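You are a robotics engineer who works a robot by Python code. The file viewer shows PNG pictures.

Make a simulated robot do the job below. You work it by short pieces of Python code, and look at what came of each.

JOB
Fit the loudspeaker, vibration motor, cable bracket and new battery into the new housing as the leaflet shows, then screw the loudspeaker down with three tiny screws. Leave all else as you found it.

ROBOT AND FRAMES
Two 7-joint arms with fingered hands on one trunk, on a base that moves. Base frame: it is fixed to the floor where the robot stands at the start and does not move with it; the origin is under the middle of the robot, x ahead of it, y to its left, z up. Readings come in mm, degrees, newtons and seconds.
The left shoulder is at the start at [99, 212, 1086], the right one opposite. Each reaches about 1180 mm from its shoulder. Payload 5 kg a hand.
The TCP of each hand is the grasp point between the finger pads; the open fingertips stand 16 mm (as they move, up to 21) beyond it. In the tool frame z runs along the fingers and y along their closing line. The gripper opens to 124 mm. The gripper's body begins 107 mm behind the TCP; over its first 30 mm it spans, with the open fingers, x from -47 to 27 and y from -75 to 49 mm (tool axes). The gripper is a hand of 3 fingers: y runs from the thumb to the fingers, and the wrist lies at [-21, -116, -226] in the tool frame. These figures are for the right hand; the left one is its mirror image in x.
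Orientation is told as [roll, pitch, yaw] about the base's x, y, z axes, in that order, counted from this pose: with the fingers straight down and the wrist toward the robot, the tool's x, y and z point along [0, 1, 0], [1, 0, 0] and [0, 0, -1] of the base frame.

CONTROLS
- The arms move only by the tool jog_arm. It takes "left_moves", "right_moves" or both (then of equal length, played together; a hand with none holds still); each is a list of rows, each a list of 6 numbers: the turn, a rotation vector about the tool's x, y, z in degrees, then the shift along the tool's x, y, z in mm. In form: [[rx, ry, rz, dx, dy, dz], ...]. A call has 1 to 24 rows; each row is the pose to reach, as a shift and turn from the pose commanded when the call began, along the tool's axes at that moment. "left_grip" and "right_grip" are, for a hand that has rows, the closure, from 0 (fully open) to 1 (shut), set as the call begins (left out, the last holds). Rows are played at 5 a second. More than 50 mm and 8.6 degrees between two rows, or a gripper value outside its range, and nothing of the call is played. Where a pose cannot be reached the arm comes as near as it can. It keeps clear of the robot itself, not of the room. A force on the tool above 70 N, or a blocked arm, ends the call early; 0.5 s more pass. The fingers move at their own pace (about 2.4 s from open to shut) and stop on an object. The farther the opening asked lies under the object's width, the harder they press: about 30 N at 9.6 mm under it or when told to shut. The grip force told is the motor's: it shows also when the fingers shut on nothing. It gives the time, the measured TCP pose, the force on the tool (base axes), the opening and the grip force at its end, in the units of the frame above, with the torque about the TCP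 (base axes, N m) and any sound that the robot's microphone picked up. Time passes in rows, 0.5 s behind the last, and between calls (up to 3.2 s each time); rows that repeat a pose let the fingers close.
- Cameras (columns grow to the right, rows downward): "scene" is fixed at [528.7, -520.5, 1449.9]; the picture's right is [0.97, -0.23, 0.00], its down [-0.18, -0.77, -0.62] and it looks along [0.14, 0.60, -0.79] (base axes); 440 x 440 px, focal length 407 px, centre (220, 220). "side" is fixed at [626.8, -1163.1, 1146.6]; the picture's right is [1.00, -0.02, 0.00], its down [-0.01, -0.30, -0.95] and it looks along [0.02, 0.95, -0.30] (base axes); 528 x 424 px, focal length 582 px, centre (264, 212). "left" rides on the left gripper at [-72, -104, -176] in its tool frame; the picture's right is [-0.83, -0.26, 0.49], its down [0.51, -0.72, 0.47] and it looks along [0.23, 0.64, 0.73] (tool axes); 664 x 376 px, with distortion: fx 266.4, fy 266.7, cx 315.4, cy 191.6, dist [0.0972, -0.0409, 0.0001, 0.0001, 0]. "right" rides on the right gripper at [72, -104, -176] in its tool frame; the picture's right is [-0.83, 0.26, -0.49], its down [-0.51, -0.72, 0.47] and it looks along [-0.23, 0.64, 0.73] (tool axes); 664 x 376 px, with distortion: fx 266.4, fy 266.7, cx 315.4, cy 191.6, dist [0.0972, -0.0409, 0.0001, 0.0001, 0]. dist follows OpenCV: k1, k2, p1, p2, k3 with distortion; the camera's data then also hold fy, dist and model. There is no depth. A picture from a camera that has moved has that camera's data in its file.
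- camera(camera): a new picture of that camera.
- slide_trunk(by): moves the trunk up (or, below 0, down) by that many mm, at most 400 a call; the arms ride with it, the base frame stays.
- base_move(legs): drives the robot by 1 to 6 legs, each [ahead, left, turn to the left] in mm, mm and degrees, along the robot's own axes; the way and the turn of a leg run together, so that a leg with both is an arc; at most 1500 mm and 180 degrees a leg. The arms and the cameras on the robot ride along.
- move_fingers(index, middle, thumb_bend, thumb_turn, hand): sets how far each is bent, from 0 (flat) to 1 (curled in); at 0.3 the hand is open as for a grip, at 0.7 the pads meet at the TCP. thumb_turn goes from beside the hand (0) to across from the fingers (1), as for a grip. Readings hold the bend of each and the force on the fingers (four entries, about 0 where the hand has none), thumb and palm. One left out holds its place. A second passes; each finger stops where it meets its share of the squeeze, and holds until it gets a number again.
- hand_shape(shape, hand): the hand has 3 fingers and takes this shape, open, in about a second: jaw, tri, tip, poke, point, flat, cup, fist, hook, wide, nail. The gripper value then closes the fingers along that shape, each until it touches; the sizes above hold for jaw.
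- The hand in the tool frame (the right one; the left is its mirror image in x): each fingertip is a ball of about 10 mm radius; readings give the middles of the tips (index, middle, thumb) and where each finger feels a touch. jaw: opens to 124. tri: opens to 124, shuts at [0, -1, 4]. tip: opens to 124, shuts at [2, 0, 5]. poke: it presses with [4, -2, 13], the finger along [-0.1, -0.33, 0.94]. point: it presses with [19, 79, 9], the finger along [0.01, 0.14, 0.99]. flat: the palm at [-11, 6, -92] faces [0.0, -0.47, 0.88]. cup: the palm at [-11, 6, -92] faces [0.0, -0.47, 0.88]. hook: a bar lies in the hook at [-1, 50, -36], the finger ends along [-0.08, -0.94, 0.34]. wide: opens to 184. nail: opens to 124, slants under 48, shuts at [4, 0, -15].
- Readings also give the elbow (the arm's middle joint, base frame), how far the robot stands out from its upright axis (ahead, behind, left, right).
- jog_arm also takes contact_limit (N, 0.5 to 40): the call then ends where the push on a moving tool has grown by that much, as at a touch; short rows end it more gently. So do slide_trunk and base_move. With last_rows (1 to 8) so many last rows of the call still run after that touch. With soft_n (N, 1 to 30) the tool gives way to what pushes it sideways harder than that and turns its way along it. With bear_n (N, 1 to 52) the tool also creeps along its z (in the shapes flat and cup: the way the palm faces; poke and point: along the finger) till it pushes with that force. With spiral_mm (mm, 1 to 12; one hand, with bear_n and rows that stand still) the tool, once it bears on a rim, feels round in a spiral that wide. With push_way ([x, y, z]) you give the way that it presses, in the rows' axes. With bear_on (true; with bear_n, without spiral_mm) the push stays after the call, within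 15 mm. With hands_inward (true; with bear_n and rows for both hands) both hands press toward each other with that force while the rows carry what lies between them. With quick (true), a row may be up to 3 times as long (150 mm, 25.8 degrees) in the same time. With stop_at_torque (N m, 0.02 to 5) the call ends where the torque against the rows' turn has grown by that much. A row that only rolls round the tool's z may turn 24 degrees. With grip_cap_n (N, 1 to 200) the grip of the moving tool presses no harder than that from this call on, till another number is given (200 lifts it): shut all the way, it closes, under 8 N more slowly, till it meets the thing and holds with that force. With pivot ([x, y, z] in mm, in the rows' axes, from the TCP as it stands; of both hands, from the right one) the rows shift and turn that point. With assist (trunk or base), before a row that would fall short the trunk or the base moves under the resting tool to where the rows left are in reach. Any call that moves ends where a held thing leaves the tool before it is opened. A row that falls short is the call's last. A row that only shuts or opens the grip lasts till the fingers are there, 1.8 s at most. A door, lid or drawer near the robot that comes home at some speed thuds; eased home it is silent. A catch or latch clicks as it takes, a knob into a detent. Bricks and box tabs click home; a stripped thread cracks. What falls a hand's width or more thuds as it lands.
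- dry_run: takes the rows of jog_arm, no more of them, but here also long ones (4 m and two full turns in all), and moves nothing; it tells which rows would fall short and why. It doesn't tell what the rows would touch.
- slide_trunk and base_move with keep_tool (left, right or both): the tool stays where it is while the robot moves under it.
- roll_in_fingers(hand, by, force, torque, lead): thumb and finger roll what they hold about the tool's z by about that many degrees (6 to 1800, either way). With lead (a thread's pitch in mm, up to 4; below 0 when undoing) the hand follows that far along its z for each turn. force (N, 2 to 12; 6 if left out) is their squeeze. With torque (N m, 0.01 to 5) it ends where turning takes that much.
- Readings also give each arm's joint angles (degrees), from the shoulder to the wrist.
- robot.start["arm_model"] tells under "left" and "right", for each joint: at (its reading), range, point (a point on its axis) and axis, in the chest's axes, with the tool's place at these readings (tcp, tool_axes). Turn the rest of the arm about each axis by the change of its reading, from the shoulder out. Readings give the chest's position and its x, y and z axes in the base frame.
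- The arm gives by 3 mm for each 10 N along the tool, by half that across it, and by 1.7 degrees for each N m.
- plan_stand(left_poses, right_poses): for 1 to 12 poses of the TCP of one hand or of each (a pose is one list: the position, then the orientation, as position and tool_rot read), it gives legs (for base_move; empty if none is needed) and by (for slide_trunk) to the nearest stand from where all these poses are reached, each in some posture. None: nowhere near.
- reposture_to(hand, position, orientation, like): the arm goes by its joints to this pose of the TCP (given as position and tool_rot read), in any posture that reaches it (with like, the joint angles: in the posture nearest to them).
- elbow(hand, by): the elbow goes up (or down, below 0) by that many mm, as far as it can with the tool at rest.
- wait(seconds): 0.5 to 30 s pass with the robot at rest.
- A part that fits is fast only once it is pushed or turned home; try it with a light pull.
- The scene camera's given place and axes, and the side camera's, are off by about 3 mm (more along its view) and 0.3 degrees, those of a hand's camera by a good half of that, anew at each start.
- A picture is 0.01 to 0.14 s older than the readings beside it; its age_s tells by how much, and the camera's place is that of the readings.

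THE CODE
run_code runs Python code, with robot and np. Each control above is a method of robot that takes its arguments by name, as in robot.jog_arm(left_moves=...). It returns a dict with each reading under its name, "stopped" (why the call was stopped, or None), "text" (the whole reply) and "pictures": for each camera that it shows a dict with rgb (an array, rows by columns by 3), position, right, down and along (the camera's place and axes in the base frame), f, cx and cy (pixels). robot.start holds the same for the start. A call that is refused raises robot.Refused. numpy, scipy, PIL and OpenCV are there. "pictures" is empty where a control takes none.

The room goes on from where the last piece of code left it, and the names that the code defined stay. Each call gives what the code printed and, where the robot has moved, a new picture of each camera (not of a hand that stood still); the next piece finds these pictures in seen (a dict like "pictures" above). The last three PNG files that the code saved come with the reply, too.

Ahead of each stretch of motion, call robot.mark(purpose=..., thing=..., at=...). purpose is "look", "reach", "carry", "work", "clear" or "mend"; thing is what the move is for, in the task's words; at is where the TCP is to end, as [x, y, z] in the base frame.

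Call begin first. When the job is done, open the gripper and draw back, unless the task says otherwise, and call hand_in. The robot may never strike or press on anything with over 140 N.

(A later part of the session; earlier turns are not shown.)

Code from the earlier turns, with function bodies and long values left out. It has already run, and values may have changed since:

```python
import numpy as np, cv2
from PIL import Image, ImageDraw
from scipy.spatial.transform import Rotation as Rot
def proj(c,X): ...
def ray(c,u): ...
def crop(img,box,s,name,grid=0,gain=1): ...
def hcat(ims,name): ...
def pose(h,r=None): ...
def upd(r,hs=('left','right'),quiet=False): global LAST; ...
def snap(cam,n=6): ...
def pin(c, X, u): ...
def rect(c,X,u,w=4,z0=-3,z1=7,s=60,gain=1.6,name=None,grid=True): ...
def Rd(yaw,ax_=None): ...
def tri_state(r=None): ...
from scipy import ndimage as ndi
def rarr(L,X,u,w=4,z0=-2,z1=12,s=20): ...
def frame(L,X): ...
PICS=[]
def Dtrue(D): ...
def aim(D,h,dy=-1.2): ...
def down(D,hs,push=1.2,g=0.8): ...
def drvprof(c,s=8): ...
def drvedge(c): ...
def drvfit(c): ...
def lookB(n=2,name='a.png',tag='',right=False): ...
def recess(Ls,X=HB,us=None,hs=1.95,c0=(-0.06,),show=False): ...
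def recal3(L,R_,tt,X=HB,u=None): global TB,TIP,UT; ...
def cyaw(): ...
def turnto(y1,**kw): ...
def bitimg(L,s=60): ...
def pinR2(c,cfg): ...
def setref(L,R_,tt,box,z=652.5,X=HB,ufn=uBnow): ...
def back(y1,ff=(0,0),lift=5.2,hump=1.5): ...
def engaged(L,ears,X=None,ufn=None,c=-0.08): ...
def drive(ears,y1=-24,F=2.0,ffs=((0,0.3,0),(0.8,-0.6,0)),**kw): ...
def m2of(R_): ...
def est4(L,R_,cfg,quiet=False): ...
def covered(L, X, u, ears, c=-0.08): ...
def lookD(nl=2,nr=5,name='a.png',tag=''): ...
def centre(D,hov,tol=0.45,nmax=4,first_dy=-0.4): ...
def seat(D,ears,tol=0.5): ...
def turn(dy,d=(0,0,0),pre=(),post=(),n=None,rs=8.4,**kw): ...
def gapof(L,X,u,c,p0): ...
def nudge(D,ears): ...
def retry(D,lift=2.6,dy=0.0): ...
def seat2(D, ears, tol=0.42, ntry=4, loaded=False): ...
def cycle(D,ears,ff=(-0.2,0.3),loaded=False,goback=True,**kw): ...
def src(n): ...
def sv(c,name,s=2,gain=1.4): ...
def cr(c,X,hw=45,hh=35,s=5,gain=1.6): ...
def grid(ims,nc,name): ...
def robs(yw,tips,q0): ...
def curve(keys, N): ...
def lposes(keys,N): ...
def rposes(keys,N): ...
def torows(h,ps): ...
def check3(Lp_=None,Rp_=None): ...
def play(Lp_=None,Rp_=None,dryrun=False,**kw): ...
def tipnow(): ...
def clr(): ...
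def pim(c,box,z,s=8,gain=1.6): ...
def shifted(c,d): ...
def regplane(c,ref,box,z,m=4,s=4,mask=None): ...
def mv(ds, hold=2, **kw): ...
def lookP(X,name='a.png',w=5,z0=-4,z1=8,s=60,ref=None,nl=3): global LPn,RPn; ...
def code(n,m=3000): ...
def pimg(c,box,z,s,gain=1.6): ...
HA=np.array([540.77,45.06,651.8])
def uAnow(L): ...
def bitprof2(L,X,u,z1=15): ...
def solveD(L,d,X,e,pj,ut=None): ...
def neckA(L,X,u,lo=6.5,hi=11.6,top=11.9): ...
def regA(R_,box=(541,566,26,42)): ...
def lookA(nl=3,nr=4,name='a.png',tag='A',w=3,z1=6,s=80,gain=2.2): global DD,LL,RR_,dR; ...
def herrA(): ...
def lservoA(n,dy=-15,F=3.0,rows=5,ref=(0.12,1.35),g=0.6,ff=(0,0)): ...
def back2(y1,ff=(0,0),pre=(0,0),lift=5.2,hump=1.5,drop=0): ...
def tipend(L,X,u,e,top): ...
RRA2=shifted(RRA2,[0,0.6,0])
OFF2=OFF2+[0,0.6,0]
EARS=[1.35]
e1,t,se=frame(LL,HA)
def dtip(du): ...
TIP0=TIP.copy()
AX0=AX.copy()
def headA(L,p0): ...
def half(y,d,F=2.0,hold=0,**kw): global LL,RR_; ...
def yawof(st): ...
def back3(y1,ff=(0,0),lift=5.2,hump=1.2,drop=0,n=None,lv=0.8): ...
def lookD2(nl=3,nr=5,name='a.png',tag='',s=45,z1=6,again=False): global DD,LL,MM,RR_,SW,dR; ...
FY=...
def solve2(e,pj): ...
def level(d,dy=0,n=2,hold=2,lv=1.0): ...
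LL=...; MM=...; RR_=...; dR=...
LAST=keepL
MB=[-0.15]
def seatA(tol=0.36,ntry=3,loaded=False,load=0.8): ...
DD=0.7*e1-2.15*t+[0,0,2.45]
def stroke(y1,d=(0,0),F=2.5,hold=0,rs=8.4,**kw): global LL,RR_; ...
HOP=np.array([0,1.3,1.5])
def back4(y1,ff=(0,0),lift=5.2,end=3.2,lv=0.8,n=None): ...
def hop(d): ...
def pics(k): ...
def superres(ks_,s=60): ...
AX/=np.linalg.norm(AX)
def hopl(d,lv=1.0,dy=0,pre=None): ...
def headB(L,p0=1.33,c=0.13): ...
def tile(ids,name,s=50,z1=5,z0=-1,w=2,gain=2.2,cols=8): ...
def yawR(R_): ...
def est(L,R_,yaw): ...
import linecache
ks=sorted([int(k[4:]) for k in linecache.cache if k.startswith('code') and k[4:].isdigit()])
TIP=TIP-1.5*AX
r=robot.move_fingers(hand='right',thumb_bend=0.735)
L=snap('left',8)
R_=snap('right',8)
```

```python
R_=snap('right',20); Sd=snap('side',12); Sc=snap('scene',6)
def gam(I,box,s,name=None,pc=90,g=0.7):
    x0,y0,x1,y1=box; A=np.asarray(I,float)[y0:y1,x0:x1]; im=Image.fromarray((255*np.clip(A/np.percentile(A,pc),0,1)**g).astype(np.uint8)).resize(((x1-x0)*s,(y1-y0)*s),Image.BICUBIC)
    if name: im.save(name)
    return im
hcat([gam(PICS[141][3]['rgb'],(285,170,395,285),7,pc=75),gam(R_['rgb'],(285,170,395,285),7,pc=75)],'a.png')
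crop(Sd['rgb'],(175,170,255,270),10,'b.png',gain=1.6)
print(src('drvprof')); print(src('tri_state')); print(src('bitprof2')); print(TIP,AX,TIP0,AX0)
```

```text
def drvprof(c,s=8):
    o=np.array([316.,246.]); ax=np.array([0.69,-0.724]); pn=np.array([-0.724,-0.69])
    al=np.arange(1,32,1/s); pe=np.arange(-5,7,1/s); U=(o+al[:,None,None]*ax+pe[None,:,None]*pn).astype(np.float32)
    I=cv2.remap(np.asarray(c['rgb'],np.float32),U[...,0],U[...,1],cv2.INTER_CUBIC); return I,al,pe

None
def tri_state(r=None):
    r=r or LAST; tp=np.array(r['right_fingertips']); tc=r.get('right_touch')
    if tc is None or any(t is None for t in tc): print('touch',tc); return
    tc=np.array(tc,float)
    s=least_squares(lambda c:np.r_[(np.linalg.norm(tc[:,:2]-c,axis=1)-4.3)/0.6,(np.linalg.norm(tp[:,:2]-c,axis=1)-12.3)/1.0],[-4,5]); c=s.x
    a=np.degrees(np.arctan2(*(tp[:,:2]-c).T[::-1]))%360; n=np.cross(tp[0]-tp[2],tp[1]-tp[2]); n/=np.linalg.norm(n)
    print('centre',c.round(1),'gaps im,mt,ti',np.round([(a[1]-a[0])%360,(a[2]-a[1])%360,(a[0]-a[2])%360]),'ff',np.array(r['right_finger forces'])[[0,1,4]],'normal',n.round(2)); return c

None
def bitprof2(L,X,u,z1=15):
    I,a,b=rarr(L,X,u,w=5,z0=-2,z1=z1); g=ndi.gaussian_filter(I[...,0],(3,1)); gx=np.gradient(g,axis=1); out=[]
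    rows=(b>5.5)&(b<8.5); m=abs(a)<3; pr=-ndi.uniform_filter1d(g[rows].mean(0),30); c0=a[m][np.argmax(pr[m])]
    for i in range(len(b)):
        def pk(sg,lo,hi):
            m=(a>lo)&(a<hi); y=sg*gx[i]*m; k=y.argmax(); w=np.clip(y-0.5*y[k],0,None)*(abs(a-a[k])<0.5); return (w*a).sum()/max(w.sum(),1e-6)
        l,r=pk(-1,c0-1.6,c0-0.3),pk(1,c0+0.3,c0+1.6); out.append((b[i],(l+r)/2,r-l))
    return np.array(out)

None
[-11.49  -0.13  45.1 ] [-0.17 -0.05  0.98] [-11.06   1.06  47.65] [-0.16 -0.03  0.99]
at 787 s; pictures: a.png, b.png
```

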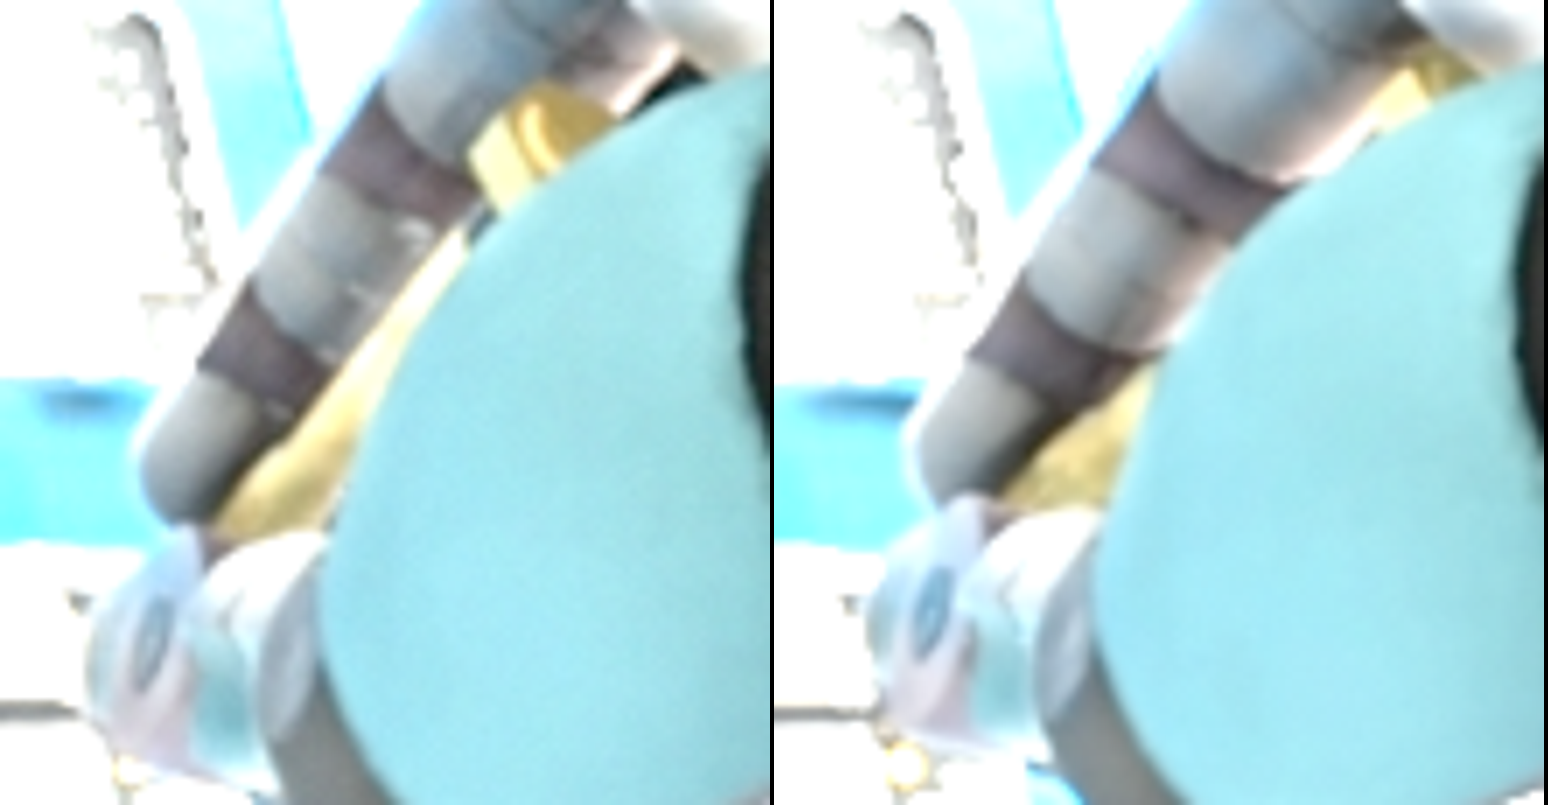

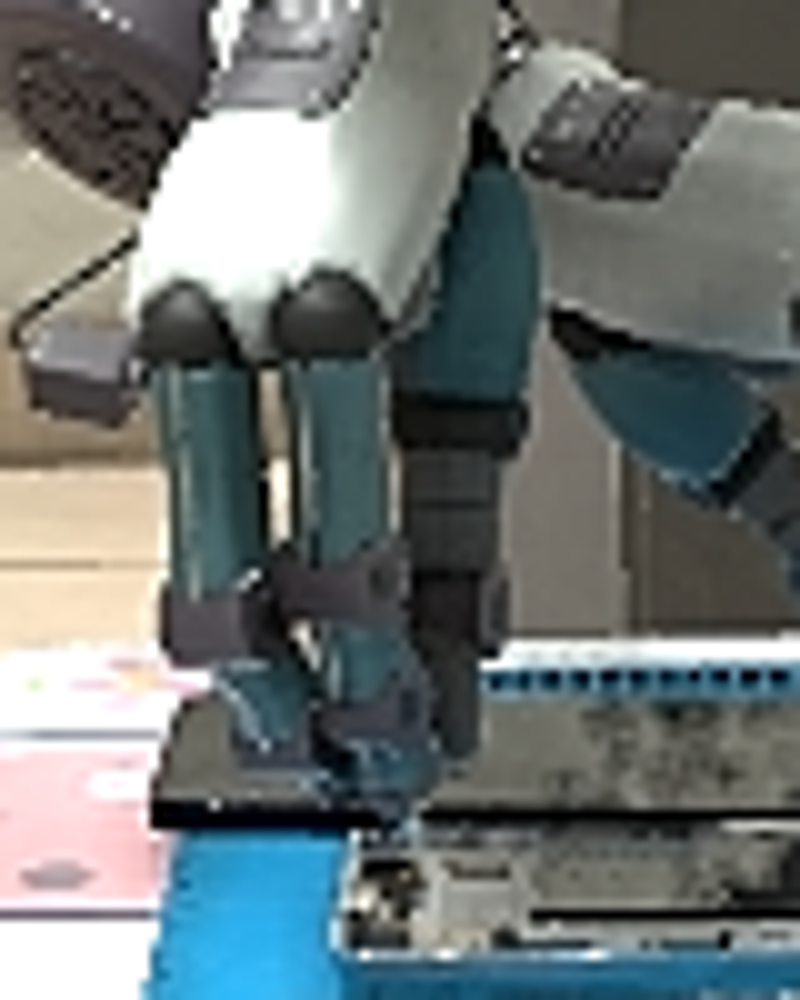

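```python
def toolcam(R_):
    # right camera in the tool frame, from the readings stored with the picture
    p,R=pose('right',R_['st']); d=dict(R_)
    d['position']=R.T@(np.array(R_['position'])-p)
    for k in ('right','down','along'): d[k]=R.T@np.array(R_[k],float)
    return d
Rn_=R_; Ro_=PICS[141][3]
co,cn=toolcam(Ro_),toolcam(Rn_); print(co['position'],cn['position'],co['along'],cn['along'])
def sil(c,T,A,s,r):
    Q=T-A*s; v=Q-c['position']; n=np.cross(v,A); n/=np.linalg.norm(n); return [proj(c,Q+sg*r*n) for sg in (1,-1)]
def drawdrv(Rimg,c,T,A,box=(300,165,395,255),s=9):
    I=np.asarray(Rimg['rgb'],float); x0,y0,x1,y1=box; Y=((I[...,0]+I[...,1])/2-I[...,2])/(I.mean(2)+10)
    im=gam(I,box,s,pc=92); d=ImageDraw.Draw(im)
    for s_,r in [(x,4.5) for x in range(31,60,4)]+[(x,3.5) for x in range(63,112,8)]+[(x,6.5) for x in range(116,127,2)]:
        for u in sil(c,T,A,s_,r): x,y=(u[0]-x0+.5)*s,(u[1]-y0+.5)*s; d.ellipse([x-2,y-2,x+2,y+2],fill='red')
    return im
TIPo=TIP+1.5*AX; AXo=AX.copy()
An=np.array([-0.027,-0.144,0.989]); Tn=np.array([-3.2,4.9,3.5])+42*An
hcat([drawdrv(Ro_,co,TIPo,AXo),drawdrv(Rn_,cn,Tn,An)],'a.png')
```

```text
[  73.46 -101.8  -177.84] [  72.14 -105.58 -175.28] [-0.23  0.64  0.73] [-0.23  0.64  0.73]
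at 787 s; pictures: a.png
```

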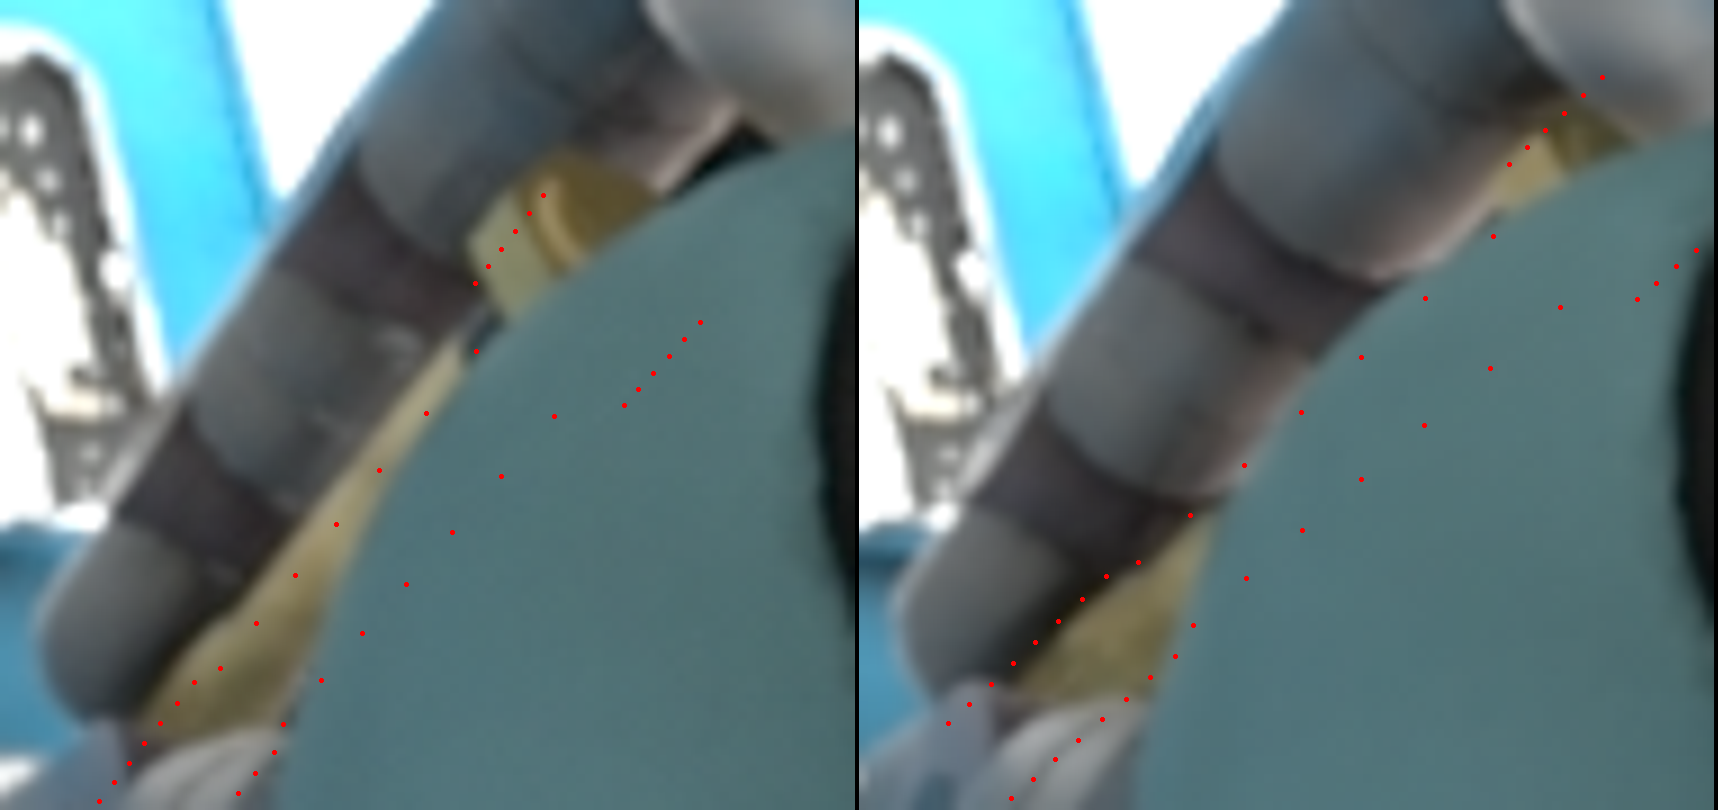

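```python
cs=[toolcam(p_[3]) for p_ in PICS[100:146]]
CT=dict(cs[0]); 
for k in ('position','right','down','along'): CT[k]=np.mean([c[k] for c in cs],0)
for k in ('right','down','along'): CT[k]/=np.linalg.norm(CT[k])
print(CT['position'],np.round([CT[k] for k in ('right','down','along')],4))
def yedge(Rimg,p0,p1,half=2.5,n=12,s=10):
    I=np.asarray(Rimg['rgb'],np.float32); p0,p1=np.array(p0,float),np.array(p1,float); ax=(p1-p0)/np.linalg.norm(p1-p0); pn=np.array([ax[1],-ax[0]])
    pe=np.arange(-half,half,1/s); out=[]
    for f in np.linspace(0,1,n):
        U=(p0+(p1-p0)*f+np.linspace(-.7,.7,5)[:,None,None]*ax+pe[None,:,None]*pn).astype(np.float32); A=cv2.remap(I,U[...,0],U[...,1],cv2.INTER_CUBIC).mean(0)
        y=ndi.gaussian_filter1d((A[:,0]+A[:,1])/2-A[:,2],3); g=-np.gradient(y); k=g.argmax(); w=np.clip(g-0.4*g[k],0,None)*(abs(pe-pe[k])<1.5); out.append(p0+(p1-p0)*f+pn*(w*pe).sum()/w.sum())
    return np.array(out)
Ko=yedge(Ro_,(317,242),(323,235)); Co=yedge(Ro_,(353,189),(357,184.5),n=6)
Kn=yedge(Rn_,(319,238),(327,230)); Cn=yedge(Rn_,(371,183.5),(375,179.5),n=6)
print(Ko.round(1),Co.round(1),Kn.round(1),Cn.round(1))
def dist(c,u,T,A):
    r_=ray(c,u); n=np.cross(r_,A); n/=np.linalg.norm(n); return (c['position']-T)@n
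for nm,K,C_,T,A in (('old',Ko,Co,TIPo,AXo),('new',Kn,Cn,Tn,An)):
    print(nm,np.round([dist(CT,u,T,A) for u in K],2),np.round([dist(CT,u,T,A) for u in C_],2))
```

```text
[  72.64 -103.47 -176.62] [[-0.83  0.26 -0.49]
 [-0.51 -0.72  0.47]
 [-0.23  0.64  0.73]]
[[316.6 241.6]
 [317.1 240.9]
 [317.6 240.3]
 [318.2 239.7]
 [318.7 239. ]
 [319.2 238.4]
 [319.8 237.8]
 [320.4 237.2]
 [321.1 236.7]
 [321.7 236.1]
 [322.3 235.5]
 [322.9 234.9]] [[353.5 189.4]
 [354.2 188.5]
 [354.9 187.5]
 [355.6 186.5]
 [356.5 185.6]
 [357.5 185. ]] [[319.2 238.2]
 [319.8 237.4]
 [320.5 236.6]
 [321.1 235.7]
 [321.8 234.9]
 [322.5 234.2]
 [323.3 233.5]
 [324.  232.8]
 [324.7 232. ]
 [325.6 231.5]
 [326.6 231.1]
 [327.5 230.5]] [[370.8 183.3]
 [371.6 182.5]
 [372.3 181.6]
 [373.1 180.8]
 [373.8 179.9]
 [374.7 179.2]]
old [5.61 5.63 5.55 5.53 5.54 5.5  5.45 5.33 5.23 5.09 4.99 4.94] [7.44 7.41 7.48 7.5  7.38 7.13]
new [4.83 4.93 5.04 5.25 5.31 5.31 5.32 5.38 5.4  5.25 4.93 4.83] [8.2  8.22 8.27 8.32 8.39 8.36]
at 787 s; pictures: none, as the robot has not moved
```

```python
def bitline(L,X,u,e0,ln0,b0,b1,w=9):
    I,a,b=rarr(L,X,u,w=w,z0=0,z1=b1+1); g=ndi.gaussian_filter(I[...,0],(3,1)); gx=np.abs(np.gradient(ndi.gaussian_filter(I,(3,1,0)),axis=1)).sum(2); out=[]
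    for i in np.where((b>b0)&(b<b1))[0]:
        c0_=e0+ln0*b[i]
        def pk(lo,hi):
            y=gx[i]*((a>lo)&(a<hi)); k=y.argmax(); w_=np.clip(y-0.5*y[k],0,None)*(abs(a-a[k])<0.5); return (w_*a).sum()/max(w_.sum(),1e-6)
        l,r=pk(c0_-1.5,c0_-0.35),pk(c0_+0.35,c0_+1.5); out.append((b[i],(l+r)/2,r-l))
    return np.array(out)[::-1]
Ln_=snap('left',16); o=bitline(Ln_,HA,uAnow(Ln_),-4.6,0.18,6,22); print(o[::12].round(2)); k=np.polyfit(o[:,0],o[:,1],1); print(k)
Lo_=PICS[141][2]; o2=bitline(Lo_,HA,uAnow(Lo_),0.1,0,4.6,19); print(o2[::12].round(2), np.polyfit(o2[:,0],o2[:,1],1))
rect(Ln_,HA,uAnow(Ln_),w=6,z0=2,z1=16,s=60,gain=1.6,name='a.png')
dn,q=regplane(shifted(Rn_,OFF2),RRA2,(548,585,26,47),653.2,m=5); do,q2=regplane(shifted(Ro_,OFF2),RRA2,(548,585,26,47),653.2,m=5); print(q,q2,dn['position'],do['position'])
```

```text
[[ 6.02 -3.13  1.7 ]
 [ 6.62 -3.44  1.08]
 [ 7.22 -3.69  1.96]
 [ 7.82 -3.34  1.44]
 [ 8.43 -3.21  1.5 ]
 [ 9.02 -3.09  1.41]
 [ 9.62 -2.97  1.35]
 [10.22 -2.82  1.35]
 [10.82 -2.72  1.37]
 [11.42 -2.61  1.43]
 [12.02 -2.44  1.63]
 [12.62 -2.32  1.7 ]
 [13.22 -2.03  1.85]
 [13.82 -2.1   2.1 ]
 [14.42 -2.01  2.11]
 [15.02 -2.12  1.77]
 [15.62 -1.8   2.24]
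 [16.23 -1.61  1.9 ]
 [16.82 -1.47  2.1 ]
 [17.42 -1.48  2.42]
 [18.02 -1.23  2.21]
 [18.62 -1.12  2.24]
 [19.23 -1.04  2.22]
 [19.82 -0.93  2.22]
 [20.42 -0.79  2.27]
 [21.02 -0.65  2.26]
 [21.62 -0.54  2.25]]
[ 0.2  -4.92]
[[ 4.62  0.49  1.88]
 [ 5.22 -0.16  1.99]
 [ 5.82 -0.    1.6 ]
 [ 6.43  0.08  1.43]
 [ 7.02  0.1   1.46]
 [ 7.62  0.08  1.38]
 [ 8.22  0.11  1.36]
 [ 8.82  0.15  1.39]
 [ 9.43 -0.07  2.  ]
 [10.02  0.19  1.69]
 [10.62  0.19  1.75]
 [11.22  0.08  1.9 ]
 [11.82  0.23  2.14]
 [12.42  0.22  2.  ]
 [13.02  0.13  2.21]
 [13.62  0.16  2.19]
 [14.22  0.15  2.23]
 [14.82  0.15  2.22]
 [15.42  0.17  1.9 ]
 [16.02  0.25  2.19]
 [16.62  0.18  2.27]
 [17.23  0.22  2.22]
 [17.82  0.19  2.28]
 [18.42  0.21  2.3 ]] [ 0.01 -0.  ]
0.93 0.93 [626.84 130.86 882.  ] [627.44 131.61 884.8 ]
at 787 s; pictures: a.png
```

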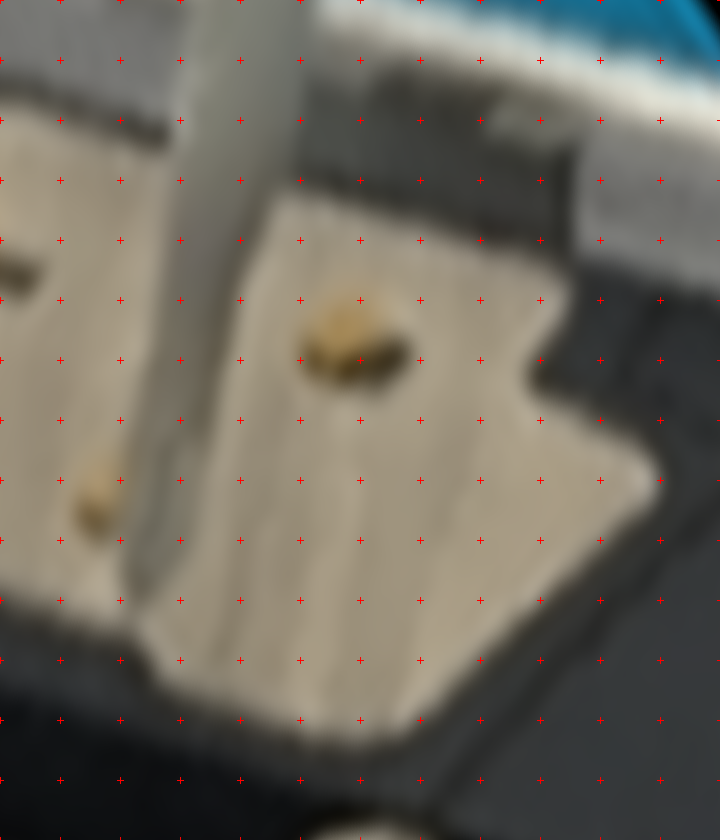

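```python
def Rc(c):
    M=np.array([c['right'],c['down'],c['along']],float).T; U_,_,V_=np.linalg.svd(M); return U_@V_
def leftpt(L,X,u,a,b):
    c=pin(L,X,u); v=X-c['position']; v/=np.linalg.norm(v); e1_=np.cross(v,[0,0,1.]); e1_/=np.linalg.norm(e1_); e2=np.cross(e1_,v); G=X+a*e1_+b*e2; r_=G-c['position']; return c['position'],r_/np.linalg.norm(r_)
def axplane(K,C_,sK,T,A,off=0.9):
    # shift the axis across the view so that its outline fits; returns two pixels of the axis
    dk=np.mean([dist(CT,u,T,A) for u in K])-4.5; dc=np.mean([dist(CT,u,T,A) for u in C_])-6.5
    n=np.cross(ray(CT,K[0]),A); n/=np.linalg.norm(n); f=lambda s_:T-A*s_+n*(dk+(dc-dk)*(s_-sK)/(120-sK))
    return proj(CT,f(0)),proj(CT,f(100))
def solve3(L,dcam,px2,e,pj,ln):
    o,r_=leftpt(L,HA,uAnow(L),e,pj); _,r2=leftpt(L,HA,uAnow(L),e+10*ln,pj+10); nL=np.cross(r_,r2)
    nR=np.cross(ray(dcam,px2[0]),ray(dcam,px2[1])); nR/=np.linalg.norm(nR); lam=(dcam['position']-o)@nR/(r_@nR); Q=o+lam*r_; A=np.cross(nL,nR); A/=np.linalg.norm(A)*-np.sign(A[2]); return Q,A
pxo=axplane(Ko,Co,45,TIPo,AXo); pxn=axplane(Kn,Cn,50,Tn,An); print(pxo,pxn)
e1,t,se=frame(Ln_,HA)
Qo,Ao=solve3(Lo_,do,pxo,0.08,3.1,0.01); Qn,Anw=solve3(Ln_,dn,pxn,-3.74,5.9,0.2)
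for Q,A in ((Qo,Ao),(Qn,Anw)): print('e1,t,h',np.round([(Q-HA)@e1,(Q-HA)@t,(Q-HA)[2]],2),'axis',A.round(3))
p,R=pose('right'); print('axis in tool',R.T@Anw,'old',pose('right',Ro_['st'])[1].T@Ao,AXo)
for Q,d_ in ((Qo,do),(Qn,dn)): print(CT['position']+Rc(CT)@Rc(d_).T@(Q-d_['position']))
print(TIPo)
```

```text
(array([300.89, 270.36]), array([348.36, 212.53])) (array([295.36, 268.02]), array([360.59, 206.65]))
e1,t,h [ 0.08 -0.69  3.29] axis [ 0.    0.01 -1.  ]
e1,t,h [-3.81 -5.64  3.35] axis [ 0.17  0.05 -0.98]
axis in tool [-0.04 -0.17  0.99] old [-0.17 -0.06  0.98] [-0.17 -0.05  0.98]
[-11.02  -0.14  47.33]
[-4.22 -1.94 45.88]
[-11.75  -0.21  46.57]
at 787 s; pictures: none, as the robot has not moved
```

```python
TIP=np.array([-4.95,-2.0,45.1]); AX=np.array([-0.04,-0.165,0.985]); AX/=np.linalg.norm(AX)
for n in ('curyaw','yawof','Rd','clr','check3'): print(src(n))
p,R0_=pose('right'); E=np.cross(R0_@AX,[0,0,-1.]); E*=np.arcsin(np.linalg.norm(E))/np.linalg.norm(E); print(np.degrees(E))
def rowsfor(angs,d):
    rows=[]
    for an in angs:
        Q=R0_.T@Rot.from_rotvec([0,0,np.radians(an)]).as_matrix()@Rot.from_rotvec(E).as_matrix()@R0_; rv=Rot.from_matrix(Q).as_rotvec(degrees=True)
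        sh=TIP-Q@TIP+R0_.T@d; rows.append([float(x) for x in np.r_[rv,sh]])
    return rows
d=3.9*e1+5.15*t
print(robot.dry_run(right_moves=rowsfor([0,20,0]+list(np.arange(-18,-325,-18)),d))['text'])
```

```text
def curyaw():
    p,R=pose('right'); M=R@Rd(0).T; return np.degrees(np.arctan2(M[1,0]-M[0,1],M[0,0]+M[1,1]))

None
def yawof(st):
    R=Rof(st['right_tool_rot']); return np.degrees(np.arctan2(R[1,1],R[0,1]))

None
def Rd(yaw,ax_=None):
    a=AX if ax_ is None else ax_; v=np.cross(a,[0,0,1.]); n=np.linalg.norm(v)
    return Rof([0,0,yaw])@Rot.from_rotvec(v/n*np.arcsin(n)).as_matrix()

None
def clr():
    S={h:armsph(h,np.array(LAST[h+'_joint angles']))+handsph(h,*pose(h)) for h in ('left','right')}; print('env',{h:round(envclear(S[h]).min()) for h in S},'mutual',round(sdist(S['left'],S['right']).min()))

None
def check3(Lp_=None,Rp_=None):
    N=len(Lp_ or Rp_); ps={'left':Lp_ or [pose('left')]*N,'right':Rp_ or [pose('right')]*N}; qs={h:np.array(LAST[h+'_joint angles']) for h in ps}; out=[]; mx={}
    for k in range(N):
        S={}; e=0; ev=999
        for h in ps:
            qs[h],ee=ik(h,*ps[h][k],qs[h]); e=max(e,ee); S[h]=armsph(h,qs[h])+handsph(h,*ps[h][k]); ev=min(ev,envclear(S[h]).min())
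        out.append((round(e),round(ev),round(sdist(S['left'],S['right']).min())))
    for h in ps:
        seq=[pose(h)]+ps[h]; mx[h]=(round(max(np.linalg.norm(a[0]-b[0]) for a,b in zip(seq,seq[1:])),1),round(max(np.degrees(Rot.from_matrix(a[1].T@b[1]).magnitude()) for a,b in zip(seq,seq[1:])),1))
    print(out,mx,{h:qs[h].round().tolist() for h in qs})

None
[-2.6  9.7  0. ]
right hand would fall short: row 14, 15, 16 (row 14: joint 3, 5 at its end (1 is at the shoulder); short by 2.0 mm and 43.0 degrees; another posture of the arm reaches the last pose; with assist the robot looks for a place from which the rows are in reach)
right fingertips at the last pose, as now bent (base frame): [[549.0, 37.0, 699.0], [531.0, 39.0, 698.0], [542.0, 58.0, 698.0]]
at 787 s; pictures: scene, side
```

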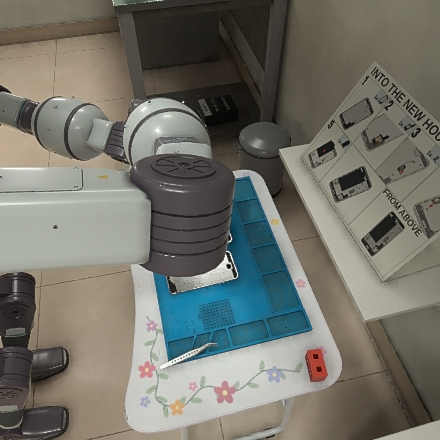

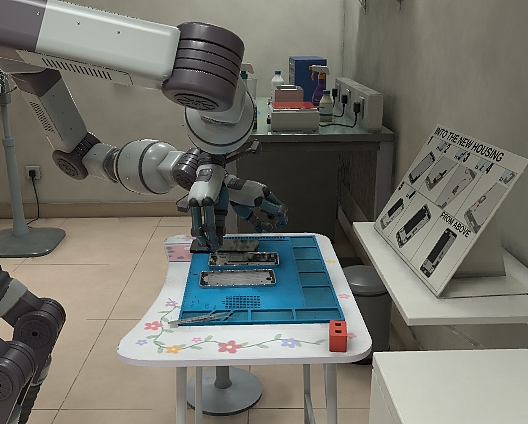

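```python
def rowsfor(angs,d):
    rows=[]; z=R0_.T@np.array([0,0,1.])
    for an in angs:
        Q=R0_.T@Rot.from_rotvec([0,0,np.radians(an)]).as_matrix()@Rot.from_rotvec(E).as_matrix()@R0_; rv=Rot.from_matrix(Q).as_rotvec(degrees=True)
        if abs(an)>90 and (rv@z)*an<0: rv=rv*(1-360/np.linalg.norm(rv))
        sh=TIP-Q@TIP+R0_.T@d; rows.append([float(x) for x in np.r_[rv,sh]])
    return rows
print(robot.dry_run(right_moves=rowsfor([0,20,0]+list(np.arange(-18,-325,-18)),d))['text'])
print(cyaw())
ys=np.arange(246,-60,-18); check3(None,[(HA+[0,0,2]-Rd(y)@TIP,Rd(y)) for y in ys])
print([(y,FY(y).round(2)) for y in ys])
```

```text
every row is in reach
right fingertips at the last pose, as now bent (base frame): [[549.0, 37.0, 699.0], [531.0, 39.0, 698.0], [542.0, 58.0, 698.0]]
246.86703112726147
[(0, 17, -5), (0, 17, 3), (0, 17, 9), (0, 17, 15), (0, 17, 31), (0, 17, 43), (0, 17, 48), (0, 17, 44), (0, 17, 43), (0, 17, 39), (0, 17, 38), (0, 17, 39), (0, 17, 43), (0, 17, 50), (0, 17, 56), (0, 17, 11), (0, 17, -18)] {'left': (np.float64(0.0), np.float64(0.0)), 'right': (np.float64(7.9), np.float64(18.0))} {'left': [33.0, 39.0, -30.0, 117.0, -1.0, -32.0, 7.0], 'right': [40.0, 3.0, -53.0, 115.0, -41.0, -114.0, 76.0]}
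[(np.int64(246), array([0., 0.])), (np.int64(228), array([0.13, 0.45])), (np.int64(210), array([0.26, 0.94])), (np.int64(192), array([0.43, 1.41])), (np.int64(174), array([0.62, 1.86])), (np.int64(156), array([0.86, 2.29])), (np.int64(138), array([1.28, 2.72])), (np.int64(120), array([1.65, 3.08])), (np.int64(102), array([1.7 , 3.33])), (np.int64(84), array([1.7 , 3.45])), (np.int64(66), array([1.68, 3.27])), (np.int64(48), array([1.64, 2.91])), (np.int64(30), array([1.6, 2.5])), (np.int64(12), array([1.55, 2.05])), (np.int64(-6), array([1.49, 1.51])), (np.int64(-24), array([1.4, 1. ])), (np.int64(-42), array([1.39, 0.51]))]
at 787 s; pictures: scene, side
```

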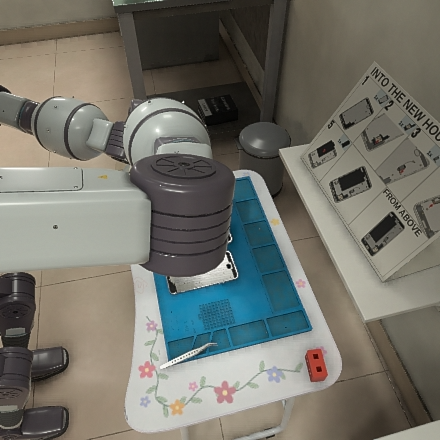

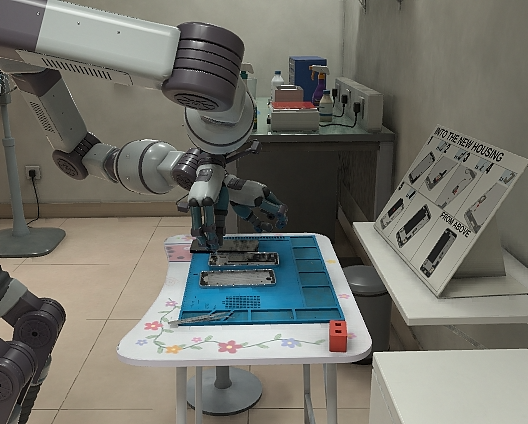

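```python
ax_=AX.copy(); AX=AXo; check3(None,[(HA+[0,0,2]-Rd(y)@TIPo,Rd(y)) for y in (246,-24)]); AX=ax_
def hopl(d,lv=1.0,dy=0,pre=None,n=1):
    p,R0_=pose('right'); E=np.cross(R0_@AX,[0,0,-1.])*lv; d=np.array(d,float); rows=[]; top=d+HOP+[0,0,max(-d[2],0)*0.5]; b0=np.array([0,0,pre or 0.])
    seq=([(0,b0)] if pre else [])+[(k/n,b0+(top-b0)*k/n) for k in range(1,n+1)]+[(1,d+0.5*HOP),(1,d),(1,d),(1,d)]
    for f,s_ in seq:
        Q=R0_.T@Rot.from_rotvec([0,0,np.radians(dy*f)]).as_matrix()@Rot.from_rotvec(E*f).as_matrix()@R0_
        rows.append([float(x) for x in np.r_[Rot.from_matrix(Q).as_rotvec(degrees=True),R0_.T@s_]])
    r=robot.jog_arm(right_moves=rows,pivot=[float(x) for x in TIP]); upd(r,('right',),quiet=True); p,R=pose('right')
    print('t',r['t'],'yaw %.1f'%cyaw(),'lean',(R@AX)[:2].round(3),r['stopped'],r.get('right_mean force'),np.array(r['right_finger forces'])[[0,1,4]],tipnow().round(1)); return r
Tn2,An2=TIP.copy(),AX.copy(); BT=[0.5]
def capoff(R_):
    Cn=yedge(R_,(371,183.5),(375,179.5),n=6,half=4.5); return np.mean([dist(CT,u,Tn,An) for u in Cn])
CAP0=capoff(Rn_); print(CAP0)
def lookE(nl=5,nr=8,name='a.png',tag='E',s=70,z1=6,X=None,again=False):
    global LL,RR_,DD,dR,MM
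    if not again: LL=snap('left',nl); RR_=snap('right',nr)
    u=uAnow(LL); e,pj,ln=neckA(LL,HA,u); pn=pj
    try:
        pt,ratio,et=tipend(LL,HA,u,e,EARS[0]+0.85)
        if ratio<0.6 and abs(et-e)<0.3: pj=pt-0.1; e=(e+et)/2
    except Exception: ratio=9
    dR,q=regplane(shifted(RR_,OFF2),RRA2,(548,585,26,47),653.2,m=5); MM=capoff(RR_)-CAP0
    n=np.cross(ray(CT,pxn[0]),An2); n/=np.linalg.norm(n); px=(proj(CT,CT['position']+ray(CT,pxn[0])*262-n*0.54*MM),proj(CT,CT['position']+ray(CT,pxn[1])*186+n*0.74*MM))
    Q,A=solve3(LL,dR,px,e,pj,ln); e1,t,se=frame(LL,HA); Q=Q+BT[0]*(t+np.array([0,0,se/np.sqrt(1-se*se)])); DD=Q-HA
    print('   reg',q,'cap %.2f tip %.2f | e1 %.2f proj %.2f (neck %.2f) t %.2f h %.2f'%(MM,ratio,e,pj,pn,DD@t,DD[2]),'xy',DD[:2].round(2),'axis',A[:2].round(3),'head',headB(LL,EARS[0]))
    PICS.append((LAST['t'],tag,LL,RR_,DD,LAST.get('right_mean force'))); return rect(LL,HA,u,w=3,z0=-3,z1=z1,s=s,gain=2.0,name=name)
r=hopl(3.9*e1+5.15*t+[0,0,0.3],n=3,dy=246.3-cyaw()); im=lookE()
```

```text
[(0, 17, 10), (37, 17, 45)] {'left': (np.float64(0.0), np.float64(0.0)), 'right': (np.float64(5.9), np.float64(90.0))} {'left': [33.0, 39.0, -30.0, 117.0, -1.0, -32.0, 7.0], 'right': [135.0, -9.0, -146.0, 126.0, 43.0, -78.0, -171.0]}
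8.302551818921351
t 788.3 yaw 246.7 lean [0.   0.01] None [-0.01, 0.18, 0.21] [4.1 2.4 4. ] [541.4  46.1 656.2]
   reg 0.91 cap 0.22 tip 0.32 | e1 2.34 proj 2.51 (neck 4.72) t 0.73 h 3.56 xy [-2.36 -0.55] axis [0.07 0.07] head [ 1.39 -3.39  4.78]
at 788 s; pictures: scene, right, side, a.png
```

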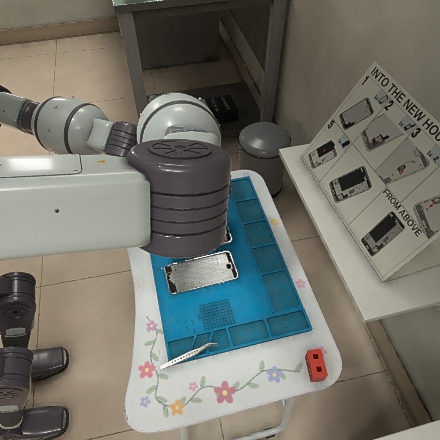

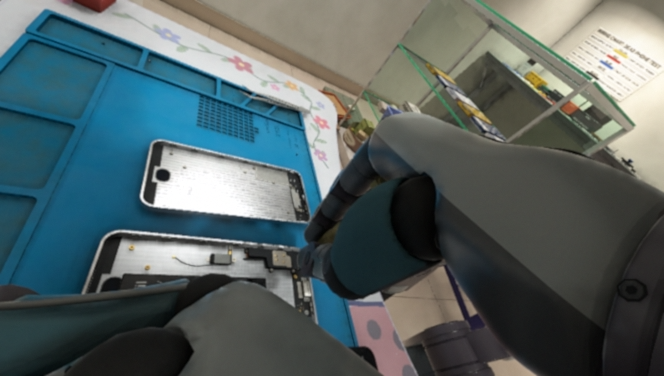

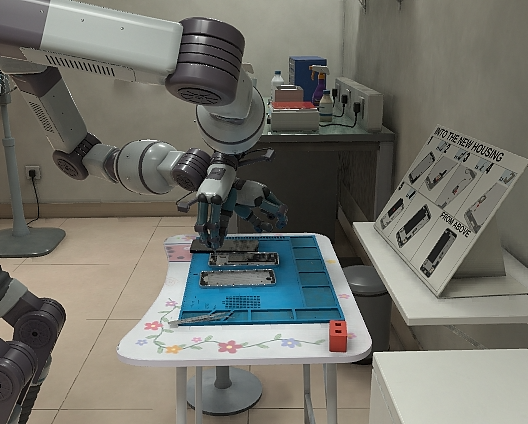

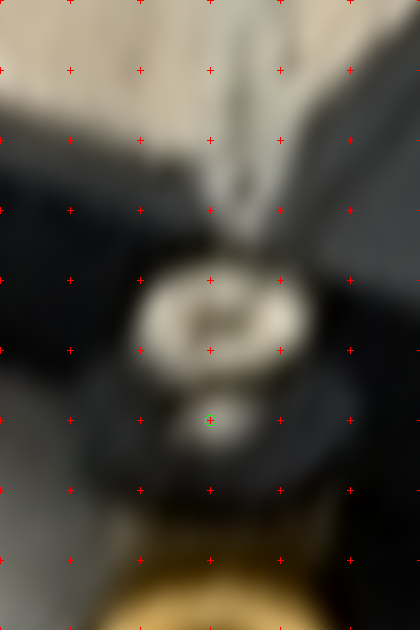

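```python
LL=snap('left',16); u=uAnow(LL); I,a,b=rarr(LL,HA,u,w=4,z0=-1,z1=22,s=30)
ims=[Image.fromarray(np.clip(I*1.8,0,255).astype(np.uint8))]
for ch in (I[...,0],I[...,2],I[...,0]-I[...,2],I[...,0]-I[...,1]):
    lo,hi=np.percentile(ch[250:550,60:180],[1,99]); ims.append(Image.fromarray((255*np.clip((ch-lo)/(hi-lo),0,1)).astype(np.uint8)).convert('RGB'))
hcat(ims,'a.png'); sv(LL,'b.png'); clr()
o=bitline(LL,HA,u,0.5,0,3,21); print(o[::10].round(2))
```

```text
env {'left': 17, 'right': 46} mutual -1
[[ 3.02  0.47  1.01]
 [ 3.52  0.48  1.24]
 [ 4.02  0.18  2.14]
 [ 4.52  0.78  1.34]
 [ 5.02  0.53  2.79]
 [ 5.52  0.29  2.04]
 [ 6.02  0.25  1.95]
 [ 6.52  0.32  1.84]
 [ 7.02  0.51  1.53]
 [ 7.52  0.52  1.38]
 [ 8.02  0.54  1.33]
 [ 8.52  0.56  1.34]
 [ 9.02  0.58  1.45]
 [ 9.52  0.46  1.88]
 [10.02  0.31  2.34]
 [10.52  0.3   2.46]
 [11.02  0.54  1.95]
 [11.52  0.54  1.91]
 [12.02  0.64  2.04]
 [12.52  0.61  2.13]
 [13.02  0.58  2.25]
 [13.52  0.58  2.25]
 [14.02  0.59  2.24]
 [14.52  0.59  2.32]
 [15.02  0.56  2.19]
 [15.52  0.59  2.  ]
 [16.02  0.69  2.25]
 [16.52  0.69  2.15]
 [17.02  0.66  2.23]
 [17.52  0.65  2.27]
 [18.02  0.67  2.27]
 [18.52  0.68  2.33]
 [19.02  0.68  2.36]
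 [19.52  0.69  2.33]
 [20.02  0.69  2.35]
 [20.52  0.71  2.34]]
at 788 s; pictures: a.png, b.png
```

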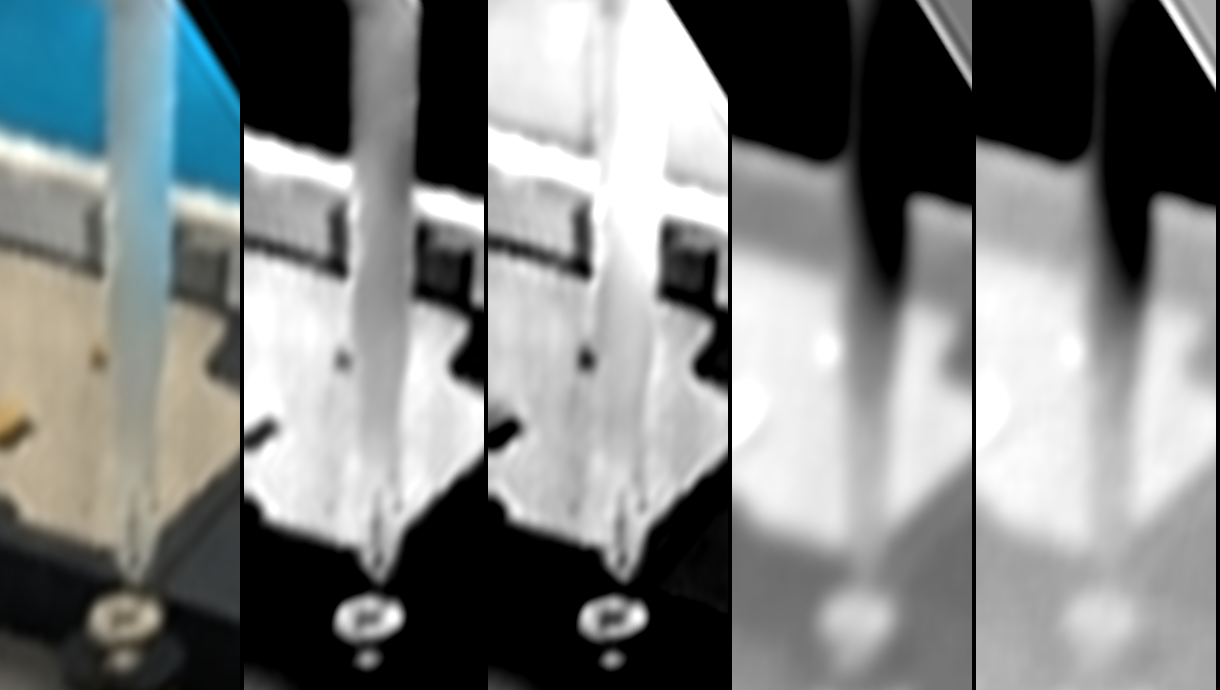

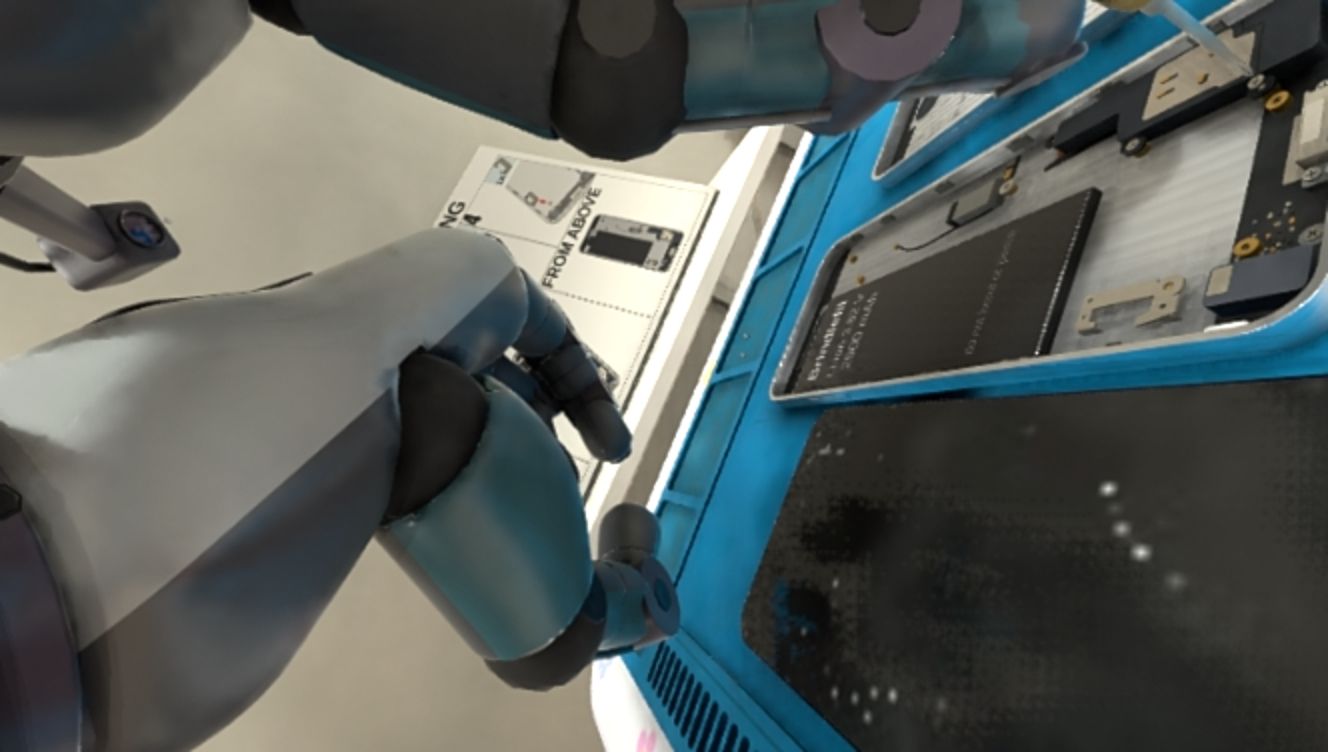

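```python
def neckA(L,X,u,lo=6.3,hi=11.6,top=11.9,full=False):
    I,a,b=rarr(L,X,u,w=7,z0=0,z1=21); g=ndi.gaussian_filter(I[...,0],(3,1)); gx=np.gradient(g,axis=1)
    def pk(i,sg,lo_,hi_):
        y=sg*gx[i]*((a>lo_)&(a<hi_)); k=y.argmax(); w=np.clip(y-0.5*y[k],0,None)*(abs(a-a[k])<0.5); return (w*a).sum()/max(w.sum(),1e-6)
    rows=np.where((b>17.6)&(b<19.2))[0]; pr=ndi.uniform_filter1d(g[rows].mean(0),44); cu=a[np.argmax(pr*(abs(a)<4))]
    cu=np.mean([(pk(i,1,cu-1.8,cu-0.5)+pk(i,-1,cu+0.5,cu+1.8))/2 for i in rows])
    rows=np.where((b>6.3)&(b<8.3))[0]; ch=ndi.gaussian_filter(I[...,0]*1.6-I[...,2],(3,1)); pr=-ndi.uniform_filter1d(ch[rows].mean(0),26); m=(abs(a-cu)<1.3)&(a<2.2); c0_=a[m][np.argmax(pr[m])] if m.any() else cu
    out=[]
    for i in np.where((b>4.6)&(b<top))[0][::-1]:
        c_=c0_+(cu-c0_)*(b[i]-7.3)/11.1; l,r=pk(i,-1,c_-1.45,c_-0.35),pk(i,1,c_+0.35,c_+1.45); out.append((b[i],(l+r)/2,r-l))
    bb,c,w=np.array(out).T; good=(abs(bb-10.1)>0.65)&(bb>5.4); best=None
    for s in np.arange(lo,hi,0.05):
        m=good&(bb>s-3)&(bb<s+3); f=np.clip((bb[m]-s)/2.0,-.5,.5); e=np.mean(np.minimum((1.72+0.65*f-w[m])**2,0.06))
        if best is None or e<best[0]: best=(e,s)
    s=best[1]; f=np.clip((bb-s)/2.0,-.5,.5); m=good&(abs(1.72+0.65*f-w)<0.25)&(bb<s+1.5); pj=s-6.78
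    cm,bm=np.median(c[m]),np.mean(bb[m]); ln=(cu-cm)/(18.4-bm)
    return cm+ln*(pj-bm),pj,ln
for i in (104,105,106,112,130,141,142,144,145): L=PICS[i][2]; print(i,np.round(neckA(L,HA,uAnow(L)),3))
RR_=snap('right',12); im=lookE(again=True)
```

```text
104 [ 0.14  1.07 -0.01]
105 [ 0.14  0.97 -0.02]
106 [ 0.18  1.07 -0.06]
112 [0.03 1.37 0.  ]
130 [0.17 1.67 0.01]
141 [0.05 3.97 0.01]
142 [0.21 1.87 0.02]
144 [0.09 1.82 0.02]
145 [-0.45  1.62  0.01]
   reg 0.91 cap 0.23 tip 0.56 | e1 0.50 proj 2.99 (neck 3.22) t 1.03 h 4.35 xy [-0.95  0.64] axis [0.   0.01] head [ 1.38 -3.4   4.78]
at 788 s; pictures: a.png
```

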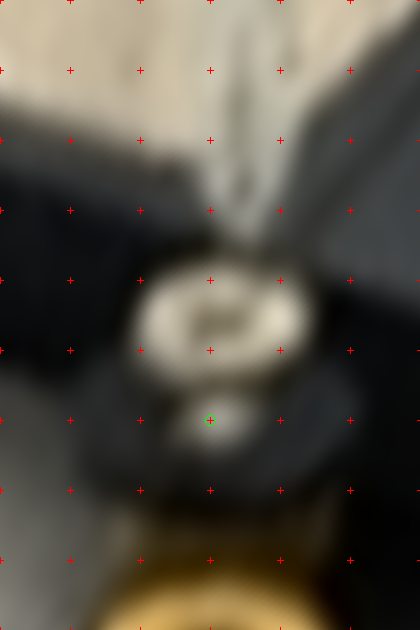

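```python
c_=-0.4*e1-0.9*t
r=mv([0.6*c_+[0,0,-0.5],c_+[0,0,-1.0]],hold=2); im=lookE(8,12)
```

```text
t 789.2 None F [0.59, -0.36, -0.63] ff [3.9 2.4 3.9] tip [542.6  45.9 655.4] []
   reg 0.9 cap 0.24 tip 0.91 | e1 -0.26 proj 2.47 (neck 2.47) t 0.48 h 3.34 xy [-0.03  0.55] axis [0.   0.01] head [ 1.38 -3.39  4.77]
at 789 s; pictures: scene, side, a.png
```

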